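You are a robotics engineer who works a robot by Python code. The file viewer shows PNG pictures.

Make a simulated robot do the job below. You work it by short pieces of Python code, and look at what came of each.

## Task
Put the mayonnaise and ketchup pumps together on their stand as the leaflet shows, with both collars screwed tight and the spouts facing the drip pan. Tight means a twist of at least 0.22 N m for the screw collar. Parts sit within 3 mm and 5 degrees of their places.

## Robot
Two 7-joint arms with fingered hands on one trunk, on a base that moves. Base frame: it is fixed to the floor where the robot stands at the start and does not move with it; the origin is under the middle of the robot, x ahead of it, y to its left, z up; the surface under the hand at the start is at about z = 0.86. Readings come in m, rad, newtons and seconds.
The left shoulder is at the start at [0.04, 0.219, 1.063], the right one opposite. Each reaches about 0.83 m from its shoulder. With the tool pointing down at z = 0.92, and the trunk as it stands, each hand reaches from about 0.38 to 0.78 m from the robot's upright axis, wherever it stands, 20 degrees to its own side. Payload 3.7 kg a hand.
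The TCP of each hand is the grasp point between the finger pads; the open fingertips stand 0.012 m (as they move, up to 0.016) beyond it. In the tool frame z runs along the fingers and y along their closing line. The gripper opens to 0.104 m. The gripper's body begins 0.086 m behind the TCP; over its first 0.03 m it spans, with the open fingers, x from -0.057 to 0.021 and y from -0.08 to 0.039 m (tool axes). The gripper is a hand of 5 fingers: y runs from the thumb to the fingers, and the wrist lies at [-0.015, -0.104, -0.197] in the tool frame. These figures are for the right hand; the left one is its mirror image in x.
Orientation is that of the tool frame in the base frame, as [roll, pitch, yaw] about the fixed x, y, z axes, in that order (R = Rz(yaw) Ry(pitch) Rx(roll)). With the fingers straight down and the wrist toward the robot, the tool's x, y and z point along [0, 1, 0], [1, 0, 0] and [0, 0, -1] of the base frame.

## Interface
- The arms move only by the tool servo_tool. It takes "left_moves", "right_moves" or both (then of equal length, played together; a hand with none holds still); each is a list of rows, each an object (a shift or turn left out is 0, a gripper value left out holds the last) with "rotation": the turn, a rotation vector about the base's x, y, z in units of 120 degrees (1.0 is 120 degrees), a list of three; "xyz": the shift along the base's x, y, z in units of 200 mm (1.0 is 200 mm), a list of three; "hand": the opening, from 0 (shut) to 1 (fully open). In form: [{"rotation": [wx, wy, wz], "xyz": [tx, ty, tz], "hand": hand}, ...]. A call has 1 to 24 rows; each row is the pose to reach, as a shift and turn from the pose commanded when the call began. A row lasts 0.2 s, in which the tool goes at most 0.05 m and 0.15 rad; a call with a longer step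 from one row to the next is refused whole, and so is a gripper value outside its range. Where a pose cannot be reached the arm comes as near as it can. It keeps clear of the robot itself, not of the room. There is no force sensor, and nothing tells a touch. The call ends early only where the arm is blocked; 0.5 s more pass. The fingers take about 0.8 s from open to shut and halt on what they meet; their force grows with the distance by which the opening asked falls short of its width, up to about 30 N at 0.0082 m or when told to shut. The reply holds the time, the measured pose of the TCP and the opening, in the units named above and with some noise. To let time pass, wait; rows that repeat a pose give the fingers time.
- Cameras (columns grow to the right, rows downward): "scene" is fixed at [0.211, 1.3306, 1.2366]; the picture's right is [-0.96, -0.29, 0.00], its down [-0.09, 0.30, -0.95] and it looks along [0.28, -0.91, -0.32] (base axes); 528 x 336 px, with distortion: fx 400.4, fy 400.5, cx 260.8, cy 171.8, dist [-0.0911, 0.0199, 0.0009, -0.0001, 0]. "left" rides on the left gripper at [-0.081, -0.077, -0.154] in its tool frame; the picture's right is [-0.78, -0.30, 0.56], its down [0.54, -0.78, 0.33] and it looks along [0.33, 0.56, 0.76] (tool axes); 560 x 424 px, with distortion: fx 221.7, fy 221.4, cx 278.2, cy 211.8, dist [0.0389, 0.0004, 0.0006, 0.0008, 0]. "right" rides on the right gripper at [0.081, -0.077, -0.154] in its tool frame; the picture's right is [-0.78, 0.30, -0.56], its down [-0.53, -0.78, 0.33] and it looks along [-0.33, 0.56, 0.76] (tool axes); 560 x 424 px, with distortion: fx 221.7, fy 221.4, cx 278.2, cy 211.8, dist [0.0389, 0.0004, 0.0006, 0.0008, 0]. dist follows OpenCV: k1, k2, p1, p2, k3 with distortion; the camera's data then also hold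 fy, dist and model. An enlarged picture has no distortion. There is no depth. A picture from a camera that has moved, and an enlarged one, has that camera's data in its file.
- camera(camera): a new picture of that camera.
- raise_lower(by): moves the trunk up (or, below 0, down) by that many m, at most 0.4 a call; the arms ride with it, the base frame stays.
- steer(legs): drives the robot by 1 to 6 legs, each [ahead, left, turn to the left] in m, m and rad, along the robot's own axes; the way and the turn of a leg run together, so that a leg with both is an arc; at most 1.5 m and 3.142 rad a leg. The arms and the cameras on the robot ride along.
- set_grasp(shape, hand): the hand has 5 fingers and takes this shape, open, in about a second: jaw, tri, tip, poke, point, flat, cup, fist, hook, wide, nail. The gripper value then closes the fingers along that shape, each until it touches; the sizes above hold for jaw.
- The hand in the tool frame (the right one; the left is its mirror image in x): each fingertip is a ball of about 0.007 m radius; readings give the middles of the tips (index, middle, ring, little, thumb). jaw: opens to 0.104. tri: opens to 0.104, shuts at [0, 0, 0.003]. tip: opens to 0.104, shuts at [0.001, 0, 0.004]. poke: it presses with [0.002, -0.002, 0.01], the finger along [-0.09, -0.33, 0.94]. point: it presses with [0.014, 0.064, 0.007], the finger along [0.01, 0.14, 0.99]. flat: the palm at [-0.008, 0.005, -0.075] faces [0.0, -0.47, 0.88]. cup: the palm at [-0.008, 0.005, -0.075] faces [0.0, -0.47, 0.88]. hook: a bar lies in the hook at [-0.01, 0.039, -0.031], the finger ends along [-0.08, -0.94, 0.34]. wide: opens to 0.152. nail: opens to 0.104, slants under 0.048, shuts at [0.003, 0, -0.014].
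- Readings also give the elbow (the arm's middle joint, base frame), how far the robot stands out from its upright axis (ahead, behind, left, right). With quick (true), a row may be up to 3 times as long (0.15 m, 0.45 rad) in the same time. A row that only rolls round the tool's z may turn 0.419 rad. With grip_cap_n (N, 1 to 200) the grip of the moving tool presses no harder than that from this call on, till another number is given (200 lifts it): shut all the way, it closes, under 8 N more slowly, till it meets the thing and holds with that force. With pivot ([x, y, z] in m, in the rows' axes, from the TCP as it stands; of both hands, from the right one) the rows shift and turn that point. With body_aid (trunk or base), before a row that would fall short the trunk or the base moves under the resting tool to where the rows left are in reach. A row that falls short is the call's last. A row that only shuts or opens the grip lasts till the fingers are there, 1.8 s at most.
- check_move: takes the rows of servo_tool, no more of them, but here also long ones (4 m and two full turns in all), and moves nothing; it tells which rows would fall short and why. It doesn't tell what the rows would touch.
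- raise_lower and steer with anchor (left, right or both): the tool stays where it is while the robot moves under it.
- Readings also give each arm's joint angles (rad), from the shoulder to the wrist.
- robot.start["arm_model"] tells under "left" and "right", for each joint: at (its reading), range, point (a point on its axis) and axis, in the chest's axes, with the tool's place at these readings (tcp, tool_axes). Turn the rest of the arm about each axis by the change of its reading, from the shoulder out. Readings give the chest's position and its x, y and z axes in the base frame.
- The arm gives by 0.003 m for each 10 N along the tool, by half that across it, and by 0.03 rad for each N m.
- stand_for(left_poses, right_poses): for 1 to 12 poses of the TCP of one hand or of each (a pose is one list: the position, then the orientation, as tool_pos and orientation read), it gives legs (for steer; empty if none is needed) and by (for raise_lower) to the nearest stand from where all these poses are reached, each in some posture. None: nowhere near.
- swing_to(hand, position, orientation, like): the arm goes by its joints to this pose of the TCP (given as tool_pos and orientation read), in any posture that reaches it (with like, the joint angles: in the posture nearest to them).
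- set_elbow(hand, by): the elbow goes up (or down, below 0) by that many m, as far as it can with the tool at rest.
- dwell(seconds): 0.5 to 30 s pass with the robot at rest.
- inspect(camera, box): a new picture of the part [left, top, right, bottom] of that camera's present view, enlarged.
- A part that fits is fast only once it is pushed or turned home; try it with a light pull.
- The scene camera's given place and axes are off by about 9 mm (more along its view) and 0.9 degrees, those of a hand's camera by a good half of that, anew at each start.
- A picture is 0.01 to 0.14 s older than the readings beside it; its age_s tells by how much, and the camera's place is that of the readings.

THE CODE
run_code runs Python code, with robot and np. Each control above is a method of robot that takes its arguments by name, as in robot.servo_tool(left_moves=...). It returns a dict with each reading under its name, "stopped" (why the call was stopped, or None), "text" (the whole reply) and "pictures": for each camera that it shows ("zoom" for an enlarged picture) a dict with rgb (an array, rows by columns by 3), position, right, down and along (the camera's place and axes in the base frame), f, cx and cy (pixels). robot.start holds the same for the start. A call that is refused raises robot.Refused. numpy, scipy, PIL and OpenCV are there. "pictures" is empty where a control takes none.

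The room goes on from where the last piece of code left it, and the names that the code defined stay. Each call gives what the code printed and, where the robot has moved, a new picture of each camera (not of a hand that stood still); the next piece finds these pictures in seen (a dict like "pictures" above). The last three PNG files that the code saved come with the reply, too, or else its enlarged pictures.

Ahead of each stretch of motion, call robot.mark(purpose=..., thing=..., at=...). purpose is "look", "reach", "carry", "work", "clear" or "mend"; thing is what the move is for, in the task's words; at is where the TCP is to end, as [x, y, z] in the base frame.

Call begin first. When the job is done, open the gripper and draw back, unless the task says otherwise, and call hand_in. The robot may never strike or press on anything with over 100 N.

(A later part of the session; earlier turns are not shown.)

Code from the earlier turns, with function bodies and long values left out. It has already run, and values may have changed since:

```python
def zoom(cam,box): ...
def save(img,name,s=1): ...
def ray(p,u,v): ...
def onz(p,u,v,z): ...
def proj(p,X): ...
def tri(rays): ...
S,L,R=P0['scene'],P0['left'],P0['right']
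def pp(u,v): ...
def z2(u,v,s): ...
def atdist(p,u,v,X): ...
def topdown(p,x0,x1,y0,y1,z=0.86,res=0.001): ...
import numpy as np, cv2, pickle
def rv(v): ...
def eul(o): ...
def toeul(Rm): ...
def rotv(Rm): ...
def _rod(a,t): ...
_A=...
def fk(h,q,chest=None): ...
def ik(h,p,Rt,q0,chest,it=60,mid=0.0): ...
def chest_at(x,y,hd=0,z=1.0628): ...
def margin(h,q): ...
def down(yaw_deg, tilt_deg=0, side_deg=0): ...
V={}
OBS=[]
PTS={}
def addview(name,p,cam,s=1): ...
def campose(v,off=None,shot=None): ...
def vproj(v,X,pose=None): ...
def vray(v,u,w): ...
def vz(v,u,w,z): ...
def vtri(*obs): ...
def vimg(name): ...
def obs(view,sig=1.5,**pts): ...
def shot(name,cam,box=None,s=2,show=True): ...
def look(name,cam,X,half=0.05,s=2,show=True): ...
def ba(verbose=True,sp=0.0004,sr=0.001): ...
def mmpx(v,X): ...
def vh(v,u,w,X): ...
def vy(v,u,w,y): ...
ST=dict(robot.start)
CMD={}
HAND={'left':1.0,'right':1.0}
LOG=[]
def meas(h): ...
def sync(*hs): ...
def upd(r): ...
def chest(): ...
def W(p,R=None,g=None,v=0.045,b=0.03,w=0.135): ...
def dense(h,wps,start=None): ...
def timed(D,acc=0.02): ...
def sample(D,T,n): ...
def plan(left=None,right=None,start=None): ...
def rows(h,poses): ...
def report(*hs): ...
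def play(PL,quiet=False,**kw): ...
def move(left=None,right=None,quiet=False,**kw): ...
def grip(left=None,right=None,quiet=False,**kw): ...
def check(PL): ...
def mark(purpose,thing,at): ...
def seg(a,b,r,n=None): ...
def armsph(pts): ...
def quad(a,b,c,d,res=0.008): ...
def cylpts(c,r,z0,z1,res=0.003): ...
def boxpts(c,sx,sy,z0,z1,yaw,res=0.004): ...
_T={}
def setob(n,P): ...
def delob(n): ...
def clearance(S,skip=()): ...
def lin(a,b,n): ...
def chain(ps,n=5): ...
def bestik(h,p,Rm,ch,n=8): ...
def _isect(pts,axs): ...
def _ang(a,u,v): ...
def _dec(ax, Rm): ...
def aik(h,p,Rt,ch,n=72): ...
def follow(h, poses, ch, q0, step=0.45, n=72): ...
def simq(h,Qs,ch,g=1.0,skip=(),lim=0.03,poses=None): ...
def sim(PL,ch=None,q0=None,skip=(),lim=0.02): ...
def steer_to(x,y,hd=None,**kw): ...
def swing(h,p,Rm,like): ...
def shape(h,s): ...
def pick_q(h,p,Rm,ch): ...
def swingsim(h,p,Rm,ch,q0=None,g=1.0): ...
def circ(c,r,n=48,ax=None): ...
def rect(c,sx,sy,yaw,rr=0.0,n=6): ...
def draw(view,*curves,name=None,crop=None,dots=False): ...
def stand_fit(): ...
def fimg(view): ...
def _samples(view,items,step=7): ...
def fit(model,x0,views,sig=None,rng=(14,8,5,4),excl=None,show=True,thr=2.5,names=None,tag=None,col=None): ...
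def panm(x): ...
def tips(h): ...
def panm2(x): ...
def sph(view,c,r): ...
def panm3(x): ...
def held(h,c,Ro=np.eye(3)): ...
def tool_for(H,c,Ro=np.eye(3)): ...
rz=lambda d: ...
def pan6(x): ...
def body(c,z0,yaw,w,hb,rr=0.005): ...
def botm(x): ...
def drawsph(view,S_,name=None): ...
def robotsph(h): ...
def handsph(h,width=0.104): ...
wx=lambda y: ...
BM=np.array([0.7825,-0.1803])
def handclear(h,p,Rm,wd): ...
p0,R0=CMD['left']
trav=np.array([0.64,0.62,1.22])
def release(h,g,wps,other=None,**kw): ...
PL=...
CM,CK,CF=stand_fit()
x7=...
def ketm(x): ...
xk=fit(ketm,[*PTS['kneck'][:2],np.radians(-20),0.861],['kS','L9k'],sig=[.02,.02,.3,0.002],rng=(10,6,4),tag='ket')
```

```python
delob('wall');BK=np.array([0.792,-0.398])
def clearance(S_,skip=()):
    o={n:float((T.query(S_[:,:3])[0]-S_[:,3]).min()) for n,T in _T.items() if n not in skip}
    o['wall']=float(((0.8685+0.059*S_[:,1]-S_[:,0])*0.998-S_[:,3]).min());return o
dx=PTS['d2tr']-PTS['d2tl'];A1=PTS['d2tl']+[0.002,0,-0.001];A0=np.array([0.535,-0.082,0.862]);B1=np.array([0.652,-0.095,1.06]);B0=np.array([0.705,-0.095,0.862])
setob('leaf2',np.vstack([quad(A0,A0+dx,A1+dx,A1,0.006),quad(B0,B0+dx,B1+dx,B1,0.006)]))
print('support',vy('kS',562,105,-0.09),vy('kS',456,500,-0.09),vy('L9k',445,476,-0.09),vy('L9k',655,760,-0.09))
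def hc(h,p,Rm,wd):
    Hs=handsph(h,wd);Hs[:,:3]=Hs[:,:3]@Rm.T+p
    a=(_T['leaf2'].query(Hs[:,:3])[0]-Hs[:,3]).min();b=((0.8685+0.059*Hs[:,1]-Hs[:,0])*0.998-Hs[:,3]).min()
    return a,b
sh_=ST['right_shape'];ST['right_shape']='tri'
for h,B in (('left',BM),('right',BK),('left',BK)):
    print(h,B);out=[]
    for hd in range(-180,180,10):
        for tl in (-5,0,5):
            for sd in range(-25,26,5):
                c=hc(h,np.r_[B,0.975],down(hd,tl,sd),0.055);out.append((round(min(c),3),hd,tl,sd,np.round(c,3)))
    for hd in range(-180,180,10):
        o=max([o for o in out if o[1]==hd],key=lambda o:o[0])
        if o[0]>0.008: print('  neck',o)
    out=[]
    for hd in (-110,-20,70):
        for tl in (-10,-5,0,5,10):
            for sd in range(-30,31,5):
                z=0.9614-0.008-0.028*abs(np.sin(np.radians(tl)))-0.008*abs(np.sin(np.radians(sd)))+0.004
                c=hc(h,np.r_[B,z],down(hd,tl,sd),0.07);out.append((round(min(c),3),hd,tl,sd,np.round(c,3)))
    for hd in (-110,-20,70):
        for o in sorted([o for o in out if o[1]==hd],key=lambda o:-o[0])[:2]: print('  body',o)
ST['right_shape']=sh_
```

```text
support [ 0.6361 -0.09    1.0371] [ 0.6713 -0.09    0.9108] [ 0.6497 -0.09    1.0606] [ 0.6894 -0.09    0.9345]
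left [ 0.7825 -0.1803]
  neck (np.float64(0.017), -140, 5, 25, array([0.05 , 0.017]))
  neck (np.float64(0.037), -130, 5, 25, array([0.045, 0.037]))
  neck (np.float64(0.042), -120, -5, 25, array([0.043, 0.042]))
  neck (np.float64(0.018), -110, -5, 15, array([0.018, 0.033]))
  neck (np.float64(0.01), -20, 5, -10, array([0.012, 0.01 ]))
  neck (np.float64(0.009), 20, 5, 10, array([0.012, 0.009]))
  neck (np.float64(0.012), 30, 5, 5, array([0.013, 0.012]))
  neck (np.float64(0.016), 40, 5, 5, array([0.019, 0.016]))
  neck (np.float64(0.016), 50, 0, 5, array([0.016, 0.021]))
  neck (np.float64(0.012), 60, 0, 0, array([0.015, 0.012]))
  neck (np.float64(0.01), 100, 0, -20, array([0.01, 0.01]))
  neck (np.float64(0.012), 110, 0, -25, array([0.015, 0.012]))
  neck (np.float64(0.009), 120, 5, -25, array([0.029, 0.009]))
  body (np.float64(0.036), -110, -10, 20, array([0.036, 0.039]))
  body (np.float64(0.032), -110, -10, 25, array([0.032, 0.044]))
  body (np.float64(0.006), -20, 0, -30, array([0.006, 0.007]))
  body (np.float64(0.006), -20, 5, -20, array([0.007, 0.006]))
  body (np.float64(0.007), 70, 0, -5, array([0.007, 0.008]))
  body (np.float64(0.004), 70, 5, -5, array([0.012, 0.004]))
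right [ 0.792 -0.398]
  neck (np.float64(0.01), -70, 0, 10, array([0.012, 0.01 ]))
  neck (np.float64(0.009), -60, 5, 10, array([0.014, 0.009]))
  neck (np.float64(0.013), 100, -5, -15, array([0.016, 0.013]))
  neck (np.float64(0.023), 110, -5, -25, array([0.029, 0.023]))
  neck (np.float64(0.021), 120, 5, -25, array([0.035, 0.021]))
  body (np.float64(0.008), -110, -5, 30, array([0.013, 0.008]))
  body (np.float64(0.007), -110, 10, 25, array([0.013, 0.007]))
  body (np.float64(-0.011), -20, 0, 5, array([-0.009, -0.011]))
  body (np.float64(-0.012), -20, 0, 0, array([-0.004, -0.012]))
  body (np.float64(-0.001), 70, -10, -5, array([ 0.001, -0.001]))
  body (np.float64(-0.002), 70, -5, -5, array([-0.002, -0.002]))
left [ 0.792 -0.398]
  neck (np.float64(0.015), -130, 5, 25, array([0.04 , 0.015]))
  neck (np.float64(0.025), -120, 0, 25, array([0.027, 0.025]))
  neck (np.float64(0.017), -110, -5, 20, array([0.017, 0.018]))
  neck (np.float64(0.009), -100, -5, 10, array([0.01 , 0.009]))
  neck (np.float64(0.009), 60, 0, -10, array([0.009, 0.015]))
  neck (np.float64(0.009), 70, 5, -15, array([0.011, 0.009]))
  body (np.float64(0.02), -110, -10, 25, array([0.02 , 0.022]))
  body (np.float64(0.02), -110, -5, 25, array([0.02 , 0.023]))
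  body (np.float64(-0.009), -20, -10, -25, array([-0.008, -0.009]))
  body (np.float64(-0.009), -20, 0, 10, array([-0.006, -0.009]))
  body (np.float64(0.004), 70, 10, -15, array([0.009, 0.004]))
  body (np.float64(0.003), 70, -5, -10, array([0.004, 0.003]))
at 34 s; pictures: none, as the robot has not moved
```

```python
L0=np.array([0.637,0.442,0.862]);L1=vtri(('L9k',178,727),('dlS',69,120))[0];print(L1)
setob('leaf1',np.vstack([quad(L0,[0.604,0.016,0.862],L1,L1+[0.033,0.426,0],0.006),quad([0.80,0.43,0.86],[0.77,0.01,0.86],[0.72,0.012,1.06],[0.753,0.43,1.06])]))
print('rods',vtri(('L9k',258,22),('dlS',691,203)),vtri(('L9k',275,52),('dlS',669,211)))
print(vz('L9k',355,540,0.862),vz('L9k',420,545,0.862),vz('L9k',308,462,0.87))
def armclear(h,p,Rm,ch):
    Q,mg,E=aik(h,p,Rm,ch,36);ok=(Q[:,4]>0)&(Q[:,2]<0)&(Q[:,1]<1.57)&(Q[:,5]<0);o=[]
    for q,m,e in zip(Q[ok],mg[ok],E[ok]):
        c=clearance(armsph(fk(h,q,ch)[2]));o.append((round(e[2],2),round(m,2),round(min(c.values()),3)))
    return sorted(o)
for rx,ry in ((0.20,-0.30),(0.24,-0.30),(0.24,-0.36)):
    ch=chest_at(rx,ry,0,1.232);print('stand',rx,ry)
    for h,B,z,o in (('left',BM,0.955,(-110,0,20)),('left',BM,0.955,(-110,-5,20)),('left',BM,0.975,(-120,0,22)),('left',BM,0.975,(-125,5,22)),('right',BK,0.975,(112,0,-24)),('right',BK,0.975,(115,5,-25))):
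        print('  ',h,o,np.round(np.r_[B,z]+down(*o)@_A[h]['wt'],3),[tuple(map(float,a)) for a in armclear(h,np.r_[B,z],down(*o),ch)][::2])
```

```text
[0.7494 0.0047 1.1243]
rods (array([ 0.5986, -0.7845,  1.0146]), [0.00036639287353265636, 0.0003663928735327933]) (array([ 0.6026, -0.7245,  1.0148]), [0.0003418340332791291, 0.0003418340332793342])
[ 0.7866 -0.6817  0.862 ] [ 0.7526 -0.5933  0.862 ] [ 0.7826 -0.7968  0.87  ]
stand 0.2 -0.3
   left (-110, 0, 20) [ 0.768 -0.064  1.146] [(1.04, 0.16, -0.022), (1.05, 0.32, -0.007), (1.08, 0.51, 0.006), (1.12, 0.7, 0.011), (1.17, 0.85, 0.011), (1.22, 0.5, 0.014), (1.27, 0.08, 0.018)]
   left (-110, -5, 20) [ 0.774 -0.049  1.136] [(1.05, 0.24, -0.003), (1.06, 0.41, 0.0), (1.1, 0.59, -0.003), (1.14, 0.77, -0.004), (1.18, 0.6, -0.004), (1.23, 0.22, -0.001)]
   left (-120, 0, 22) [ 0.783 -0.06   1.164] [(1.06, 0.08, -0.018), (1.07, 0.23, -0.001), (1.1, 0.41, 0.011), (1.13, 0.59, 0.01), (1.18, 0.76, 0.014), (1.23, 0.43, 0.02), (1.27, 0.04, 0.026)]
   left (-125, 5, 22) [ 0.784 -0.074  1.172] [(1.07, 0.05, -0.026), (1.08, 0.2, -0.008), (1.1, 0.37, 0.007), (1.14, 0.55, 0.02), (1.19, 0.72, 0.027), (1.23, 0.48, 0.032), (1.28, 0.11, 0.032)]
   right (112, 0, -24) [ 0.769 -0.52   1.161] [(1.05, 0.22, -0.033), (1.06, 0.39, -0.014), (1.09, 0.58, 0.004), (1.14, 0.78, 0.018), (1.19, 0.78, 0.02), (1.24, 0.4, 0.02)]
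   right (115, 5, -25) [ 0.766 -0.507  1.168] [(1.05, 0.2, -0.042), (1.06, 0.37, -0.022), (1.1, 0.56, -0.003), (1.14, 0.76, 0.013), (1.19, 0.85, 0.025), (1.24, 0.48, 0.025), (1.29, 0.04, 0.025)]
stand 0.24 -0.3
   left (-110, 0, 20) [ 0.768 -0.064  1.146] [(1.01, 0.11, -0.019), (1.03, 0.31, -0.004), (1.06, 0.53, 0.007), (1.11, 0.76, 0.003), (1.17, 0.87, 0.005), (1.23, 0.51, 0.011), (1.29, 0.05, 0.017)]
   left (-110, -5, 20) [ 0.774 -0.049  1.136] [(1.01, 0.11, -0.01), (1.03, 0.31, -0.004), (1.06, 0.53, -0.007), (1.11, 0.75, -0.011), (1.16, 0.79, -0.01), (1.22, 0.42, -0.005)]
   left (-120, 0, 22) [ 0.783 -0.06   1.164] [(1.03, 0.02, -0.016), (1.05, 0.22, 0.005), (1.08, 0.43, 0.004), (1.13, 0.65, 0.003), (1.18, 0.77, 0.009), (1.24, 0.42, 0.018), (1.29, 0.0, 0.026)]
   left (-125, 5, 22) [ 0.784 -0.074  1.172] [(1.04, 0.08, -0.014), (1.07, 0.28, 0.005), (1.11, 0.5, 0.015), (1.16, 0.72, 0.019), (1.22, 0.66, 0.027), (1.28, 0.29, 0.032)]
   right (112, 0, -24) [ 0.769 -0.52   1.161] [(1.02, 0.18, -0.024), (1.04, 0.39, -0.003), (1.08, 0.61, 0.014), (1.13, 0.84, 0.02), (1.19, 0.8, 0.02), (1.25, 0.41, 0.02)]
   right (115, 5, -25) [ 0.766 -0.507  1.168] [(1.02, 0.07, -0.046), (1.03, 0.25, -0.022), (1.06, 0.47, -0.002), (1.11, 0.7, 0.015), (1.17, 0.93, 0.025), (1.23, 0.7, 0.025), (1.29, 0.27, 0.025)]
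stand 0.24 -0.36
   left (-110, 0, 20) [ 0.768 -0.064  1.146] [(1.02, 0.11, -0.023), (1.04, 0.32, -0.005), (1.08, 0.54, 0.007), (1.14, 0.76, 0.011), (1.19, 0.7, 0.013), (1.25, 0.32, 0.017)]
   left (-110, -5, 20) [ 0.774 -0.049  1.136] [(1.02, 0.11, -0.015), (1.04, 0.31, 0.002), (1.08, 0.53, -0.002), (1.13, 0.74, -0.004), (1.18, 0.62, -0.003), (1.24, 0.24, -0.0)]
   left (-120, 0, 22) [ 0.783 -0.06   1.164] [(1.04, 0.02, -0.02), (1.06, 0.22, 0.0), (1.1, 0.44, 0.01), (1.15, 0.64, 0.011), (1.2, 0.62, 0.017), (1.26, 0.27, 0.025)]
   left (-125, 5, 22) [ 0.784 -0.074  1.172] [(1.05, 0.08, -0.018), (1.08, 0.29, 0.001), (1.13, 0.51, 0.017), (1.18, 0.72, 0.027), (1.24, 0.51, 0.032), (1.29, 0.13, 0.032)]
   right (112, 0, -24) [ 0.769 -0.52   1.161] [(1.02, 0.19, -0.021), (1.03, 0.37, 0.001), (1.06, 0.58, 0.018), (1.11, 0.81, 0.02), (1.17, 0.92, 0.02), (1.23, 0.63, 0.02), (1.29, 0.15, 0.02)]
   right (115, 5, -25) [ 0.766 -0.507  1.168] [(1.02, 0.09, -0.042), (1.03, 0.24, -0.02), (1.05, 0.44, 0.001), (1.09, 0.66, 0.018), (1.14, 0.88, 0.025), (1.2, 0.9, 0.025), (1.26, 0.51, 0.025)]
at 34 s; pictures: none, as the robot has not moved
```

```python
addview('S0',S,'scene',1)
print('bin',vz('S0',394,237,0),'counter',vz('S0',433,257,0),vz('S0',500,275,0),'leg',vz('S0',363,245,0))
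mark('reach','mayonnaise and ketchup bottles',[0.7825,-0.18,0.975])
r=steer_to(0.215,-0.33,0.0)
print(ST['stands out'],ST['chest position'])
```

```text
bin [ 0.0543 -1.2296  0.    ] counter [-0.177  -1.0173  0.    ] [-0.535  -0.9026  0.    ] leg [ 0.2492 -1.0562  0.    ]
robot [0.2117, -0.3093, 0.001]
left p [ 0.7309 -0.1585  1.2208] err mm [0. 0. 0.] mrad [0. 0. 0.] w 0.0641 q [ 1.8   0.61 -1.23  1.18  2.1  -1.65 -1.03] elb [0.509 0.077 1.279]
right p [ 0.651  -0.5307  1.2697] err mm [0. 0. 0.] mrad [0. 0. 0.] w 0.1035 q [ 2.2   1.02 -1.5   1.77  1.89 -1.44  0.25] elb [ 0.4   -0.789  1.319]
[0.58, 0.307, 0.457, 0.55] [0.2126, -0.3135, 1.2112]
at 39 s; pictures: scene, right, left
```

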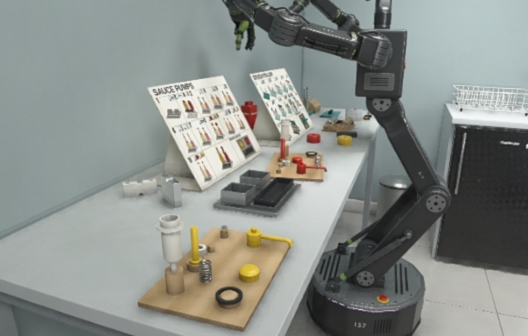

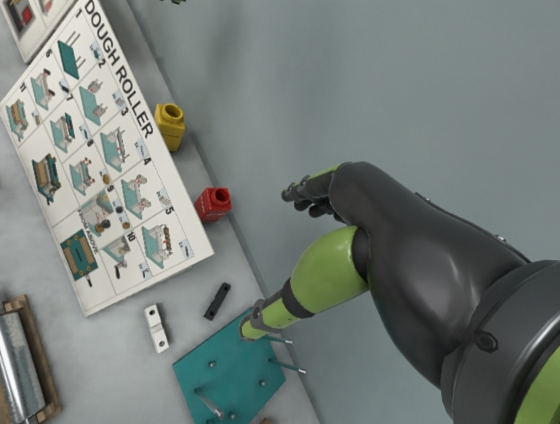

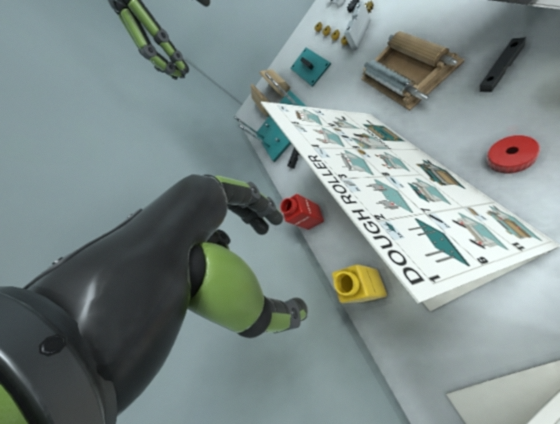

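```python
shot('L10','left',[255,85,445,320]);shot('R10','right',[130,90,270,270]);shot('R10b','right',[130,260,320,424])
```

```text
at 39 s; pictures: L10.png, R10.png, R10b.png
```

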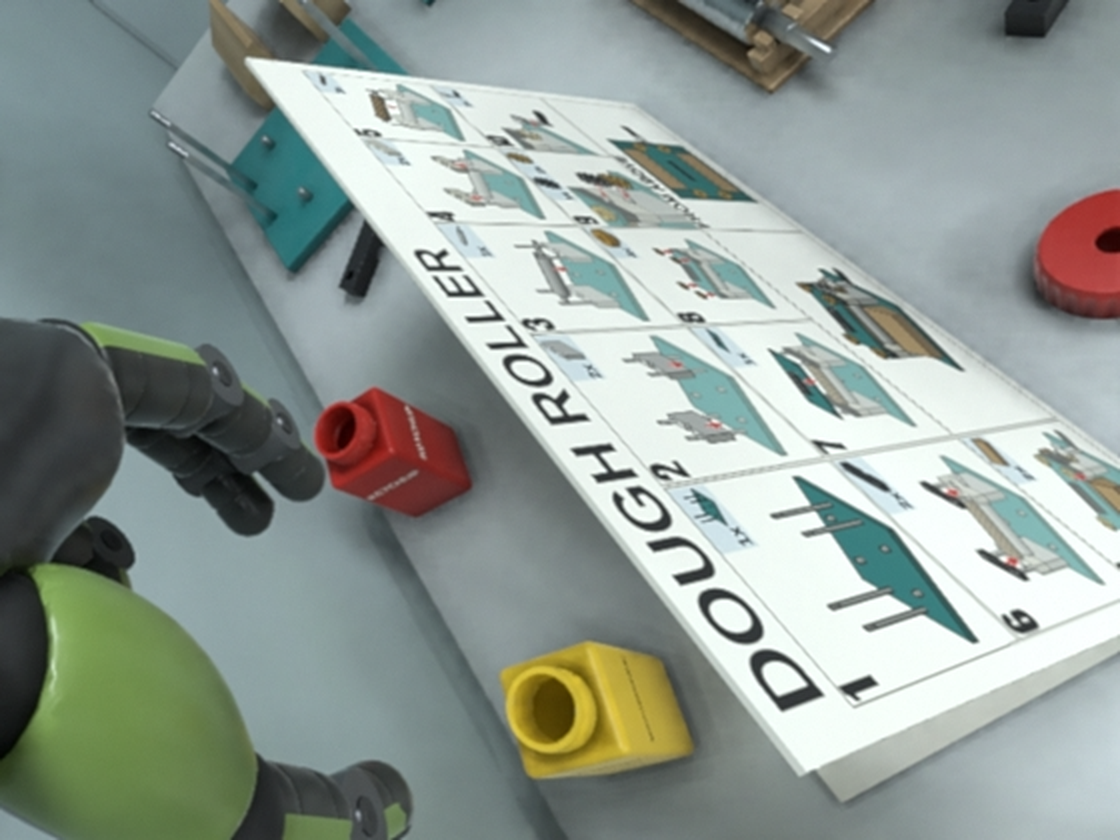

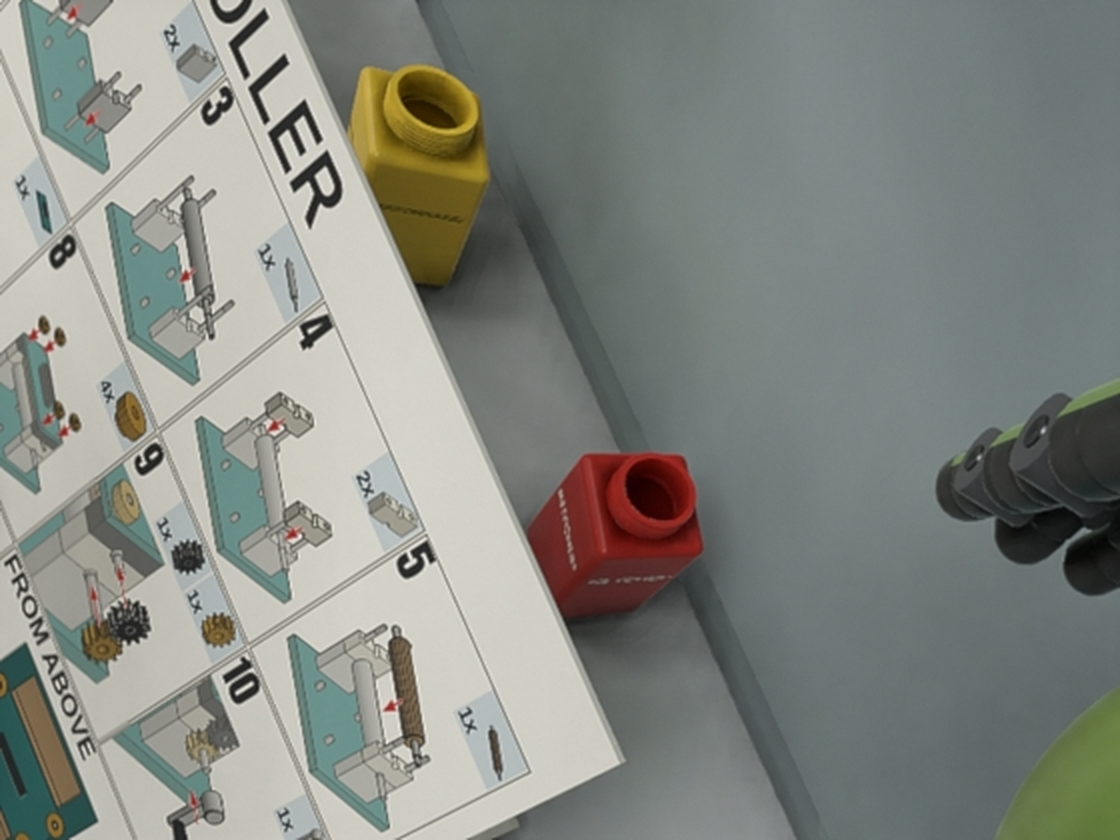

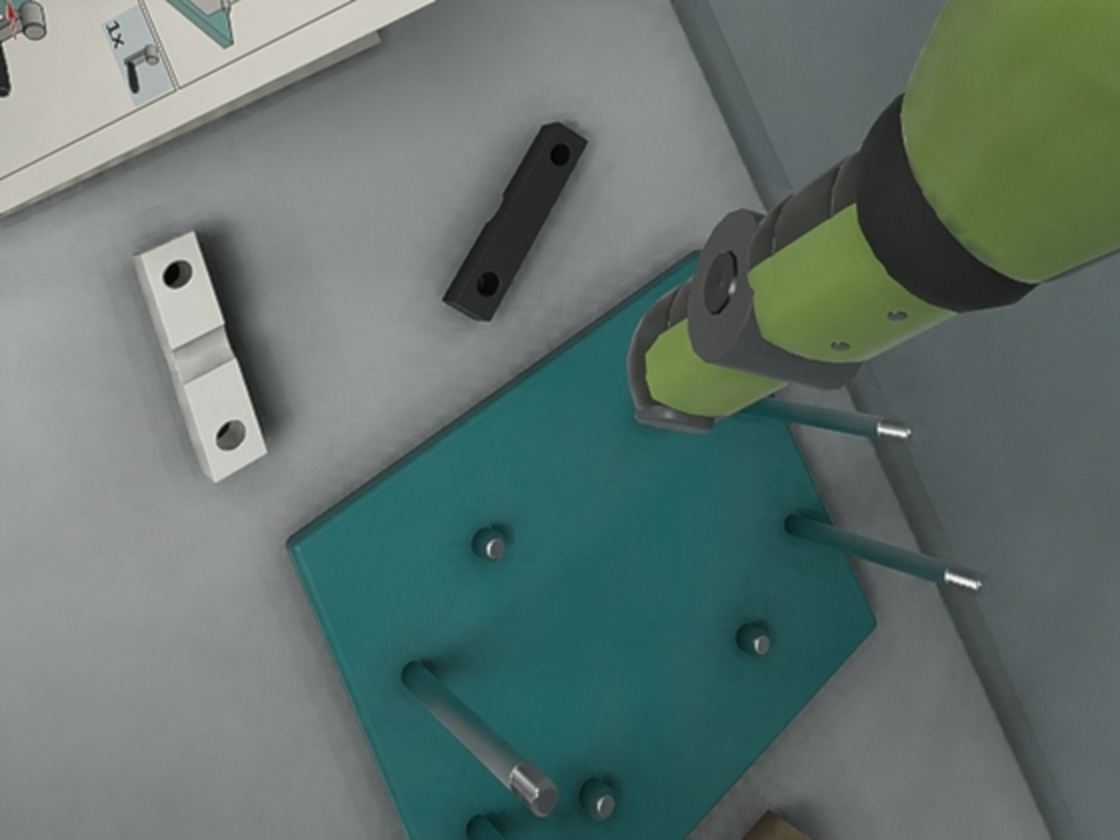

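```python
obs('L10',mneck=(541,709),kneck=(337,430),d2tl=(801,775),d2tr=(246,58));obs('R10',mneck=(435,98),kneck=(659,487),d2tr=(625,763));obs('R2b',mneck=(836,563))
ba();print(PTS['mneck'],PTS['kneck'],PTS['d2tl'],PTS['d2tr'])
def bot2(x,w=0.0555,hb=0.1014,ht=0.120):
    c=x[:2];return [('hull',np.vstack([body(c,x[2],np.degrees(x[3]),w,hb)])),('curve',circ([*c,x[2]+ht],x[4])),]
xm=fit(bot2,[*PTS['mneck'][:2],0.860,np.radians(-20),0.0155],['L10','R10','R2b'],sig=[.005,.005,.002,.1,.001],rng=(6,4,3),excl={'R10':[(330,125,425,290),(400,55,485,100)],'R2b':[(805,430,900,700)]},tag='mayo')
xk=fit(bot2,[*PTS['kneck'][:2],0.860,np.radians(-20),0.0155],['L10','R10'],sig=[.005,.005,.002,.1,.001],rng=(6,4,3),excl={'R10':[(510,520,568,640)],'L10':[(300,395,345,470)]},tag='ket')
print(np.degrees([xm[3],xk[3]]))
```

```text
scene [ 9.4  5.   6.2 10.  -2.9 -1.3] +- [1.  1.6 1.3 0.7 0.8 1. ]
left [ 0.6 -4.7  2.1 -2.7  3.5 -5.2] +- [1.1 0.6 1.2 0.9 0.9 0.8]
right [  1.1   2.7   4.4 -10.7   1.6   4.5] +- [1.2 0.9 1.4 1.3 1.5 1. ]
  outlier cL fBL [-3.1  3.5]
  outlier cL fFR [-1.5 -4.5]
  outlier R1a faTL [ 4.6 -1.1]
  outlier R2a mBL [-6.7 -1.2]
  outlier R2c kFR [ 1.  -6.1]
  outlier dlS d2br [ 3.9 -2.8]
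  outlier L9 rb1 [-5.8 -3.6]
rms px 1.7620462456627013 n 297 shot noise [0.32 0.3  0.18 0.64 0.55 0.65]
[ 0.7854 -0.1828  0.9778] [ 0.7945 -0.4008  0.9779] [ 0.6841 -0.0903  1.124 ] [ 0.6599 -0.5119  1.1241]
mayo [ 0.7848 -0.1822  0.8585 -0.3399  0.0162] sd [0.0001 0.0001 0.0002 0.0041 0.0002] n [107, 58, 195] inl 0.81
ket [ 0.7939 -0.4015  0.858  -0.3131  0.016 ] sd [0.0003 0.0002 0.0004 0.014  0.0002] n [59, 91] inl 0.77
[-19.4744 -17.9377]
at 39 s; pictures: mayo.png, ket.png
```

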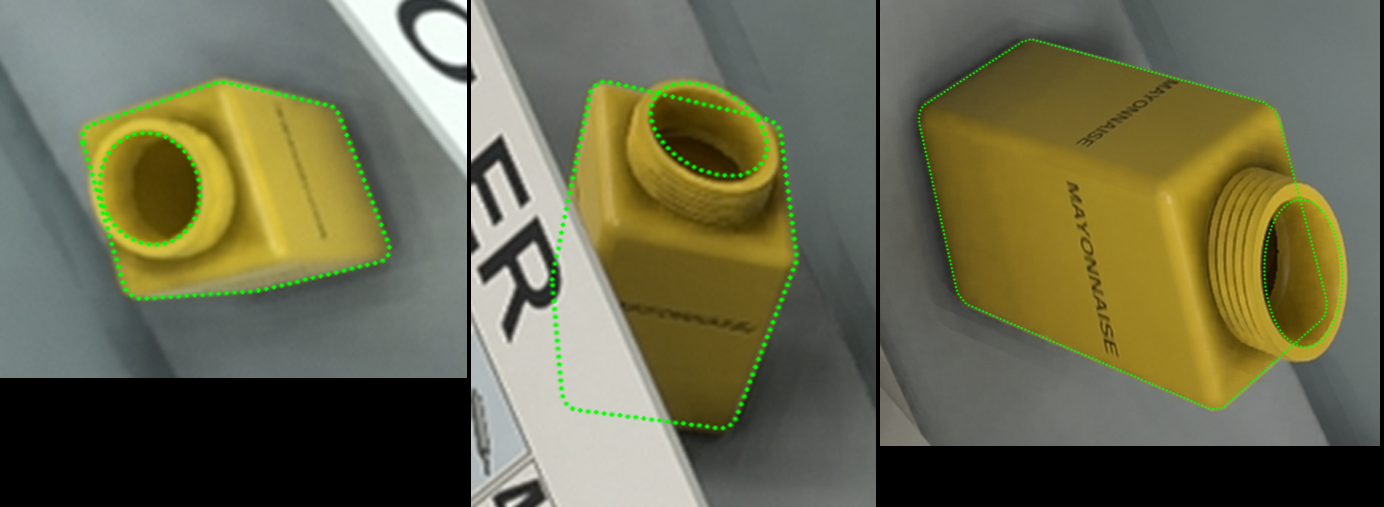

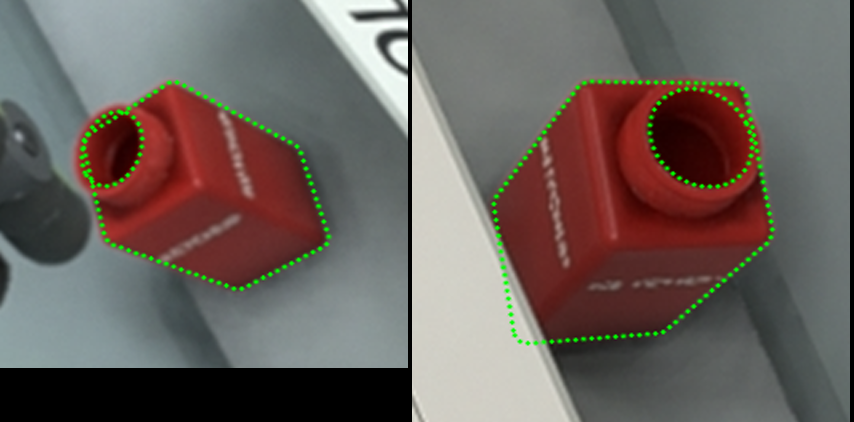

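```python
BM=np.array([0.785,-0.1825]);BK=np.array([0.7942,-0.4011])
dx=PTS['d2tr']-PTS['d2tl'];A1=PTS['d2tl']+[0.002,0,-0.001]
setob('leaf2',np.vstack([quad(A0,A0+dx,A1+dx,A1,0.006),quad([0.712,-0.095,0.862],np.array([0.712,-0.095,0.862])+dx,B1+dx,B1,0.006)]))
setob('rods',np.vstack([cylpts(c,0.004,0.86,1.015) for c in((0.6,-0.7245),(0.6,-0.785),(0.765,-0.735),(0.76,-0.795))]))
setob('mbot',boxpts(BM,0.0555,0.0555,0.86,0.960,-19.5));setob('kbot',boxpts(BK,0.0555,0.0555,0.86,0.960,-18))
mark('reach','ketchup bottle',[*BK,0.975])
shape('right','tri')
RmL=down(-122,3,22);RkR=down(113,3,-24)
gM=np.r_[BM,0.9718]-RmL@[0,0,0.004];gK=np.r_[BK,0.9718]-RkR@[0,0,0.004]
PL=plan(left=[W(gM+[-0.005,0.01,0.19],RmL,0.58,b=0.05),W(gM+[0,0,0.05],v=0.03),W(gM,v=0.012)],right=[W(gK+[-0.005,-0.02,0.22],RkR,0.58,b=0.05),W(gK+[0,-0.012,0.10],v=0.03),W(gK+[0,0,0.05],v=0.03),W(gK,v=0.012)])
sim(PL,lim=0.04);check(PL)
```

```text
right tri 0.1023 [[0.0079, 0.0573, 0.0028], [-0.0099, 0.0588, 0.0045], [-0.0248, -0.007, -0.0529], [-0.0365, -0.0094, -0.0554], [-0.0003, -0.0588, 0.0018]]
left 22 rows margin 0.48 q [ 1.34  0.57 -1.26  1.15  1.94 -1.34 -1.78] {('hand', 'leaf1'): (0.036, 21), ('hand', 'leaf2'): (0.02, 16), ('hand', 'mbot'): (0.0, 21), ('arm', 'leaf1'): (0.018, 21), ('arm', 'leaf2'): (0.027, 21), ('arm', 'wall'): (0.033, 16)}
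right 22 rows margin 0.62 q [ 1.52  0.57 -1.63  1.25  2.11 -1.   -1.63] {('hand', 'leaf2'): (0.009, 18), ('hand', 'kbot'): (-0.004, 21), ('hand', 'wall'): (0.024, 15), ('arm', 'leaf2'): (0.034, 21), ('arm', 'wall'): (0.021, 15)}
  arm-arm 0.113 at 21
22 rows: every row is in reach
at 40 s; pictures: scene
```

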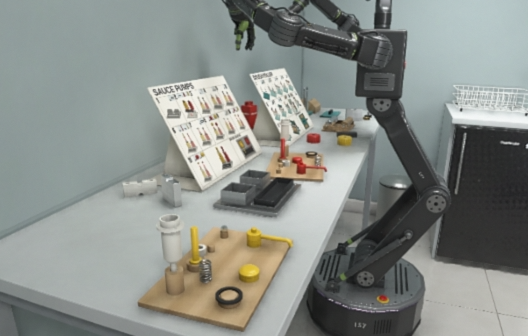

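```python
def colclear(h,B,o,ch):
    Rm=down(*o);g=np.r_[B,0.9725]-Rm@[0,0,0.004];w=9
    for dz in np.linspace(0,0.2,11):
        Hs=handsph(h,0.058);Hs[:,:3]=Hs[:,:3]@Rm.T+g+[0,0,dz];c=clearance(Hs,skip=[k for k in _T if k not in('leaf1','leaf2')]);w=min(w,min(c.values()))
    a=[x[2] for x in armclear(h,g,Rm,ch) if x[0]>1.17 and x[1]>0.3]
    return round(w,3),round(min(a),3) if a else -1
for h,B,hds,sds in (('left',BM,range(-135,-114,5),(18,21,24)),('right',BK,range(110,131,5),(-20,-23,-26,-29))):
    out=[(min(c:=colclear(h,B,(hd,tl,sd),chest())),c,hd,tl,sd) for hd in hds for tl in(0,3) for sd in sds]
    for o in sorted(out,reverse=True)[:6]: print(h,o)
```

```text
left (0.023, (0.028, 0.023), -125, 3, 21)
left (0.02, (0.021, 0.02), -130, 3, 24)
left (0.019, (0.022, 0.019), -120, 0, 18)
left (0.018, (0.028, 0.018), -125, 3, 24)
left (0.017, (0.025, 0.017), -125, 0, 21)
left (0.017, (0.022, 0.017), -120, 0, 21)
right (0.021, (0.022, 0.021), 120, 3, -29)
right (0.016, (0.022, 0.016), 120, 0, -29)
right (0.016, (0.016, 0.019), 115, 0, -26)
right (0.015, (0.016, 0.015), 115, 3, -23)
right (0.014, (0.014, 0.027), 115, 0, -29)
right (0.013, (0.019, 0.013), 120, 3, -26)
at 40 s; pictures: none, as the robot has not moved
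```

```python
RmL=down(-125,2,21);RkR=down(118,1,-27)
gM=np.r_[BM,0.9715]-RmL@[0,0,0.004];gK=np.r_[BK,0.9718]-RkR@[0,0,0.004]
PL=plan(left=[W(gM+[-0.005,0.005,0.19],RmL,0.58,b=0.05),W(gM+[0,0,0.04],v=0.03)],right=[W(gK+[-0.005,-0.012,0.22],RkR,0.58,b=0.05),W(gK+[0,-0.005,0.04],v=0.03)])
sim(PL,lim=0.04);check(PL)
mark('reach','mayonnaise and ketchup bottles',gM)
play(PL)
look('L11','left',[*BM,0.97],0.07);look('R11','right',[*BK,0.97],0.07);shot('S11','scene',[190,30,330,150])
```

```text
left 19 rows margin 0.47 q [ 1.48  0.55 -1.4   1.08  2.1  -1.39 -1.83] {('hand', 'leaf1'): (0.036, 18), ('hand', 'leaf2'): (0.03, 18), ('hand', 'mbot'): (0.037, 18), ('hand', 'wall'): (0.029, 17), ('arm', 'wall'): (0.023, 18)}
right 19 rows margin 0.61 q [ 1.5   0.6  -1.48  1.24  2.12 -1.13 -1.72] {('hand', 'leaf2'): (0.025, 18), ('hand', 'kbot'): (0.037, 18), ('hand', 'wall'): (0.022, 17), ('arm', 'wall'): (0.016, 17)}
  arm-arm 0.125 at 18
19 rows: every row is in reach
left p [ 0.7842 -0.1816  1.0143] err mm [ 0.4  0.2 -0.9] mrad [-1.6 -1.  -1. ] w 0.0606 q [ 1.4   0.54 -1.24  1.1   1.98 -1.45 -1.79] elb [0.526 0.058 1.172]
right p [ 0.793  -0.405   1.0147] err mm [ 0.4  1.9 -0.7] mrad [-0.9 -0.3  3.6] w 0.0599 q [ 1.44  0.59 -1.37  1.25  2.03 -1.18 -1.69] elb [ 0.522 -0.689  1.178]
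at 45 s; pictures: scene, right, left, L11.png, R11.png, S11.png
```

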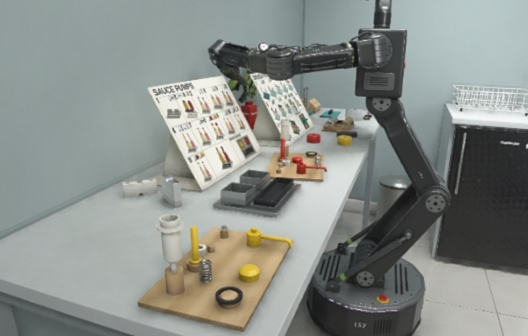

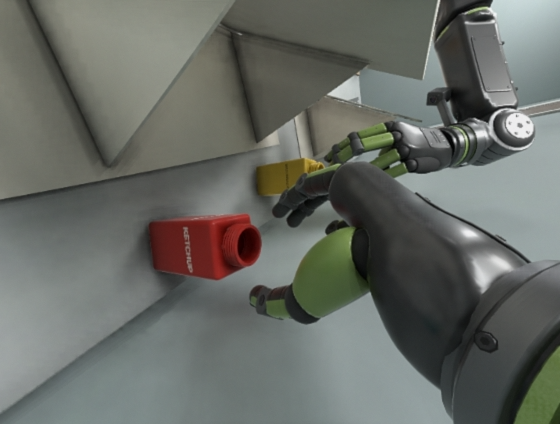

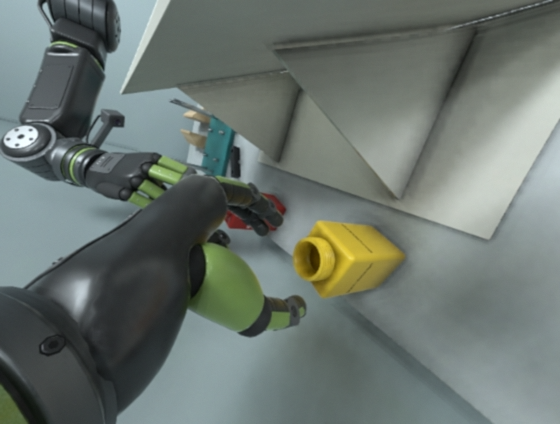

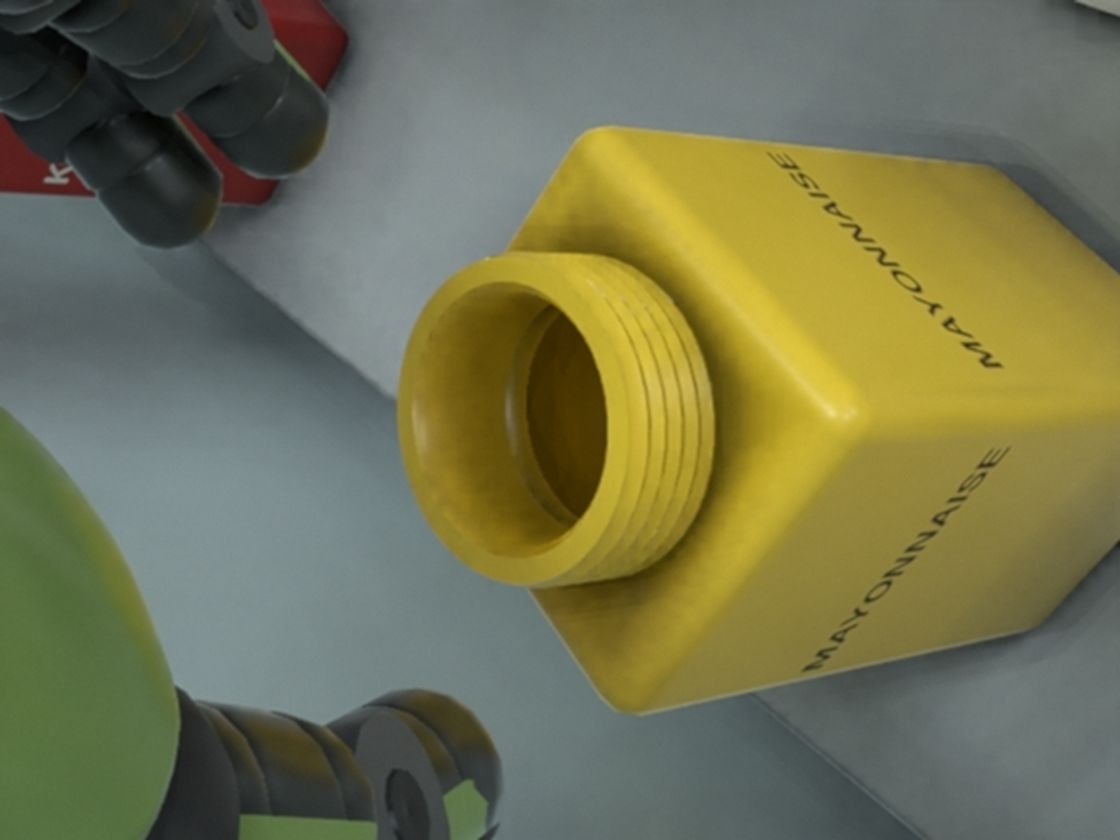

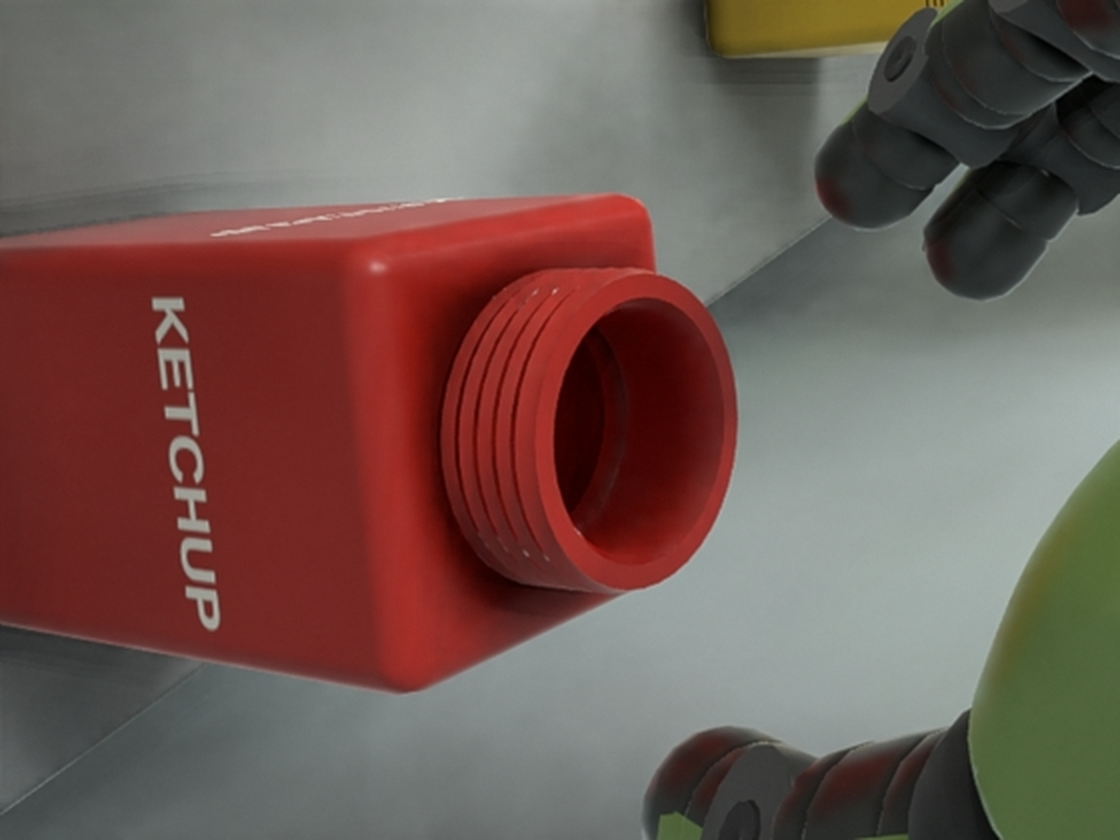

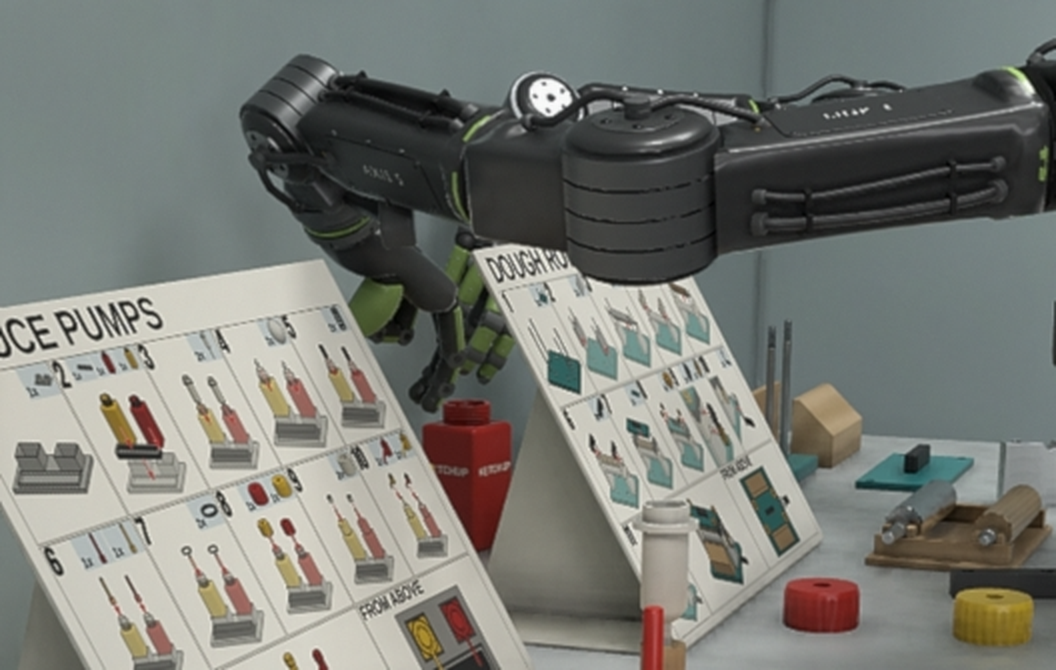

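```python
def rimfit(view,c,radii,tag=None,show=False,excl=None,rng=(20,10,5,3),freer=True,keep=None):
    # concentric level circles at the known height c[2]; returns centre and its pixel
    n=len(radii);o={} if keep is None else {'keep':keep}
    m=lambda x:[('curve',circ([x[0],x[1],c[2]],x[2+i]),o) for i in range(n)]
    x=fit(m,[c[0],c[1],*radii],[view],sig=[.01,.01]+[0.0005 if freer else 0.00003]*n,rng=rng,show=show,tag=tag or view+'f',excl=excl)
    X=np.r_[x[:2],c[2]];return X,vproj(view,X)[0]
Xm,um=rimfit('L11',vz('L11',512,418,0.978),[0.016,0.0193],show=True,rng=(8,5,3));Xk,uk=rimfit('R11',vz('R11',637,430,0.978),[0.016,0.0193],show=True,rng=(8,5,3))
obs('L11',1.5,mneck=um);obs('R11',1.5,kneck=uk)
ba();print(PTS['mneck'],PTS['kneck'],vz('L11',*um,0.978),vz('R11',*uk,0.978))
def simnum(PL,skip=(),lim=0.03):
    ch=chest()
    for h,poses in PL.items():
        q=np.array(ST[h+'_joint angles']);Qs=[]
        for p,Rm,g in poses: q,e,_=ik(h,p,Rm,q,ch,it=15);Qs.append(q)
        print(h,'err %.4f'%e,np.round(q,2),np.round(fk(h,q,ch)[2][3],3),simq(h,Qs,ch,skip=skip,lim=lim,poses=poses)[0])
PL=plan(left=[W(gM,v=0.012)],right=[W(gK,v=0.012)]);simnum(PL)
```

```text
L11f [ 0.7856 -0.1841  0.0168  0.0198] sd [0. 0. 0. 0.] n [187] inl 0.93
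R11f [ 0.7982 -0.396   0.0167  0.0198] sd [0. 0. 0. 0.] n [207] inl 0.97
scene [ 9.4  3.5  5.  10.8 -3.  -1. ] +- [1.  1.5 1.2 0.7 0.8 0.9]
left [-0.8 -5.   0.2 -2.2  3.1 -5.4] +- [1.  0.5 1.  0.9 0.8 0.8]
right [  1.3   1.4   2.  -10.4   3.4   4.1] +- [1.  0.7 1.1 1.3 1.4 1. ]
  outlier cL fBL [-3.2  3.5]
  outlier cL fFR [-1.3 -4.5]
  outlier R1a faTL [ 4.6 -1.1]
  outlier R2a mBL [-6.6 -1.2]
  outlier R2c kFR [ 1.1 -6. ]
  outlier dlS d2br [ 4.  -2.9]
  outlier L9 rb1 [-5.8 -3.6]
rms px 1.7622129968991602 n 299 shot noise [0.42 0.26 0.17 0.62 0.55 0.63]
[ 0.7849 -0.1823  0.9816] [ 0.7944 -0.3995  0.9816] [ 0.7866 -0.1855  0.978 ] [ 0.7969 -0.3957  0.978 ]
left err 0.0001 [ 1.33  0.54 -1.25  1.09  1.96 -1.4  -1.84] [0.528 0.055 1.153] {('hand', 'leaf2'): (0.029, 0), ('hand', 'mbot'): (-0.0, 3), ('hand', 'wall'): (0.029, 0), ('arm', 'leaf1'): (0.017, 3), ('arm', 'leaf2'): (0.028, 3), ('arm', 'wall'): (0.023, 3)}
right err 0.0001 [ 1.37  0.58 -1.39  1.24  2.01 -1.11 -1.73] [ 0.527 -0.687  1.16 ] {('hand', 'leaf2'): (0.026, 0), ('hand', 'kbot'): (-0.002, 3), ('hand', 'wall'): (0.022, 0), ('arm', 'wall'): (0.016, 0)}
at 45 s; pictures: L11f.png, R11f.png
```

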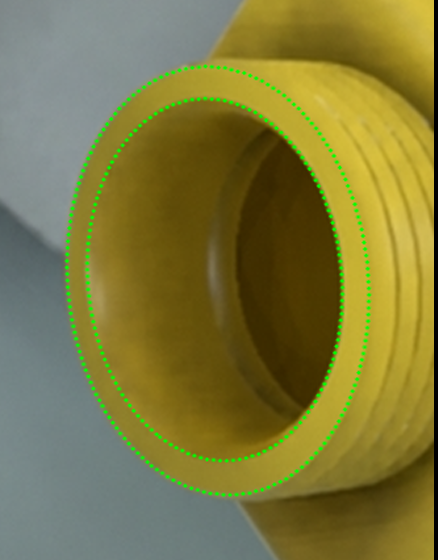

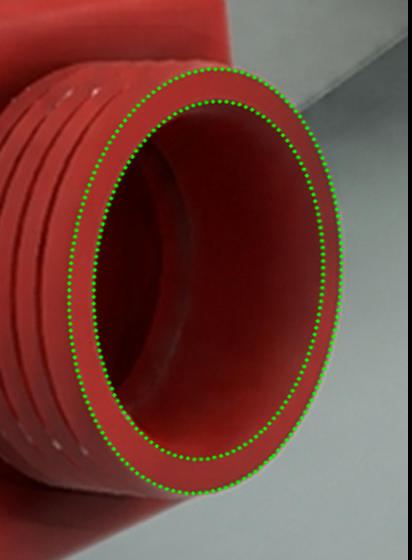

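```python
src=open('lib2.py').read();src=src[src.index('def ba('):]
src=src.replace("        for g in SZ:","        for (k,X,uv,sg) in KNOWN:\n            v=V[k];c=cams.index(v['cam']);r.append((vproj(v,X,campose(v,x[6*c:6*c+6],np.zeros(6)))[0]-uv)/sg)\n        for g in SZ:")
KNOWN=[];exec(src)
def tipfit(view,X,c0,show=True,arc=None):
    # fits the free end of a fingertip ball; returns its pixel centre
    o,_=campose(V[view]);dist=np.linalg.norm(X-o);_,d=vray(view,*c0);X0=o+d*dist
    m=lambda x:[('curve',sph(view,x[:3],x[3]),{'keep':lambda v,P,u,n:n@np.array(arc)>0.15})]
    x=fit(m,np.r_[X0,0.0068],[view],sig=[.001,.001,.001,.0004],rng=(8,5,3),show=show,tag='tip')
    return vproj(view,x[:3])[0]
TL=tips('left');TR=tips('right')
l=[x for x in LOG if abs(x['time']-19.2)<0.1][-1];T4=np.array(l['left_fingertips'])@eul(l['left_orientation']).T+l['left_tool_pos']
for view,T,cs,arc in (('L11',TL,[(270,120),(163,188)],(0.45,0.9)),('R11',TR,[(872,172),(982,241)],(-0.45,0.9)),('L4',T4,[(680,83),(611,125)],(0.45,0.9)),('S4t',T4,[(768,328),(676,312)],(-0.6,0.8))):
    for i,c0 in enumerate(cs):
        u=tipfit(view,T[i],c0,False,arc);s=mmpx(view,T[i]);print(view,i,u,(u-vproj(view,T[i])[0])*s);KNOWN.append((view,T[i],u,0.7/s))
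ba();print(PTS['mneck'],PTS['kneck']);CM,CK,CF=stand_fit()
for k,X,uv,sg in KNOWN: print(k,(uv-vproj(k,X)[0])*0.7/sg)
```

```text
left tips tool [[-0.0097, 0.037, 0.0042], [0.0093, 0.037, 0.0036], [0.0001, -0.0384, 0.0027]]
right tips tool [[0.0095, 0.0368, 0.0033], [-0.0089, 0.0382, 0.0037], [0.0003, -0.0384, 0.0034]]
tip [ 0.7573 -0.2089  1.0078  0.0069] sd [0.0003 0.0008 0.0006 0.0002] n [23] inl 0.78
L11 0 [270.1683 122.1908] [-2.6596 -0.3449]
tip [ 0.7704 -0.2184  1.0139  0.0068] sd [0.0003 0.0008 0.0006 0.0002] n [22] inl 0.95
L11 1 [164.5954 193.2461] [-0.9471 -1.0215]
tip [ 0.7709 -0.3755  1.0082  0.0068] sd [0.0004 0.0008 0.0006 0.0002] n [22] inl 0.91
R11 0 [869.1581 172.8463] [1.7804 0.9949]
tip [ 0.7849 -0.3668  1.0159  0.007 ] sd [0.0004 0.0008 0.0005 0.0002] n [23] inl 0.87
R11 1 [978.4426 243.9941] [1.3128 1.2981]
tip [0.7007 0.564  0.8799 0.0068] sd [0.0004 0.0006 0.0008 0.0002] n [15] inl 1.00
L4 0 [679.4709  82.5839] [ 0.9546 -1.5551]
tip [0.7173 0.5625 0.8799 0.0067] sd [0.0004 0.0006 0.0008 0.0003] n [14] inl 0.93
L4 1 [611.9758 125.7015] [ 0.0898 -0.9668]
tip [0.7008 0.5642 0.8795 0.0067] sd [0.0005 0.0008 0.0005 0.0002] n [17] inl 1.00
S4t 0 [768.23   330.4258] [1.7371 0.3787]
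tip [0.7172 0.5626 0.88   0.0068] sd [0.0005 0.0008 0.0004 0.0002] n [18] inl 0.94
S4t 1 [677.7671 311.3967] [ 0.9603 -0.4566]
scene [ 9.2  4.5  4.9 10.7 -3.1 -0.4] +- [0.9 0.9 1.  0.7 0.7 0.9]
left [ 0.1 -4.1  1.  -2.   2.7 -5.5] +- [0.4 0.3 0.5 0.9 0.8 0.7]
right [  0.    0.8   2.7 -10.6   4.    3.9] +- [0.6 0.5 0.6 1.2 1.3 0.9]
  outlier cL fBL [-3.2  3.3]
  outlier cL fFR [-1.4 -4.4]
  outlier R1a faTL [ 4.6 -1.1]
  outlier R2a mBL [-6.5 -1.2]
  outlier R2c kFR [ 1.2 -5.8]
  outlier dlS d2br [ 4.2 -3. ]
  outlier L9 rb1 [-5.8 -3.5]
rms px 1.7693346360361444 n 299 shot noise [0.46 0.29 0.19 0.67 0.57 0.66]
[ 0.7851 -0.1818  0.9808] [ 0.7943 -0.399   0.9804]
mayo cup [0.5226 0.478  0.901 ] ket cup [0.5161 0.3662 0.9011] frame [0.4454 0.4262 0.8762] yaw -3.3193470842797868 dist 0.11194973971346195
L11 [-1.7828  0.2224]
L11 [-0.0126 -0.4913]
R11 [0.935  0.6632]
R11 [0.4284 0.9344]
L4 [ 1.5509 -0.8986]
L4 [ 0.7219 -0.3376]
S4t [1.3651 1.303 ]
S4t [0.5863 0.4599]
at 45 s; pictures: none, as the robot has not moved
```

```python
BM=PTS['mneck'][:2].copy();BK=PTS['kneck'][:2].copy()
gM=np.r_[BM,0.9738]-RmL@[0,0,0.0038];gK=np.r_[BK,0.9742]-RkR@[0,0,0.0038]
mark('reach','mayonnaise and ketchup bottles',gM)
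move(left=[W(gM,v=0.015)],right=[W(gK,v=0.015)])
look('L12','left',[*BM,0.97],0.07);look('R12','right',[*BK,0.97],0.07)
print(tips('left')[[0,1,4]],tips('right')[[0,1,4]])
draw('L12',circ(PTS['mneck'],0.0195));draw('R12',circ(PTS['kneck'],0.0195));
```

```text
left p [ 0.7839 -0.1804  0.9764] err mm [-0.   0.7 -0.9] mrad [ 0.5 -1.2 -4.3] w 0.0606 q [ 1.34  0.54 -1.24  1.09  1.95 -1.41 -1.83] elb [0.526 0.055 1.153]
right p [ 0.7937 -0.3993  0.9771] err mm [ 0.9  0.5 -0.5] mrad [-0.9 -0.3  3.6] w 0.0599 q [ 1.39  0.58 -1.41  1.23  2.03 -1.11 -1.73] elb [ 0.525 -0.687  1.165]
left tips tool [[-0.0097, 0.037, 0.0042], [0.0093, 0.037, 0.0036], [0.0001, -0.0384, 0.0027]]
right tips tool [[0.0095, 0.0368, 0.0033], [-0.0089, 0.0382, 0.0037], [0.0003, -0.0384, 0.0034]]
[[ 0.7566 -0.206   0.9677]
 [ 0.7707 -0.2164  0.975 ]
 [ 0.807  -0.1496  0.9753]] [[ 0.7702 -0.3703  0.9692]
 [ 0.7841 -0.3611  0.9771]
 [ 0.813  -0.4326  0.9746]]
at 46 s; pictures: scene, right, left, L12.png, R12.png
```

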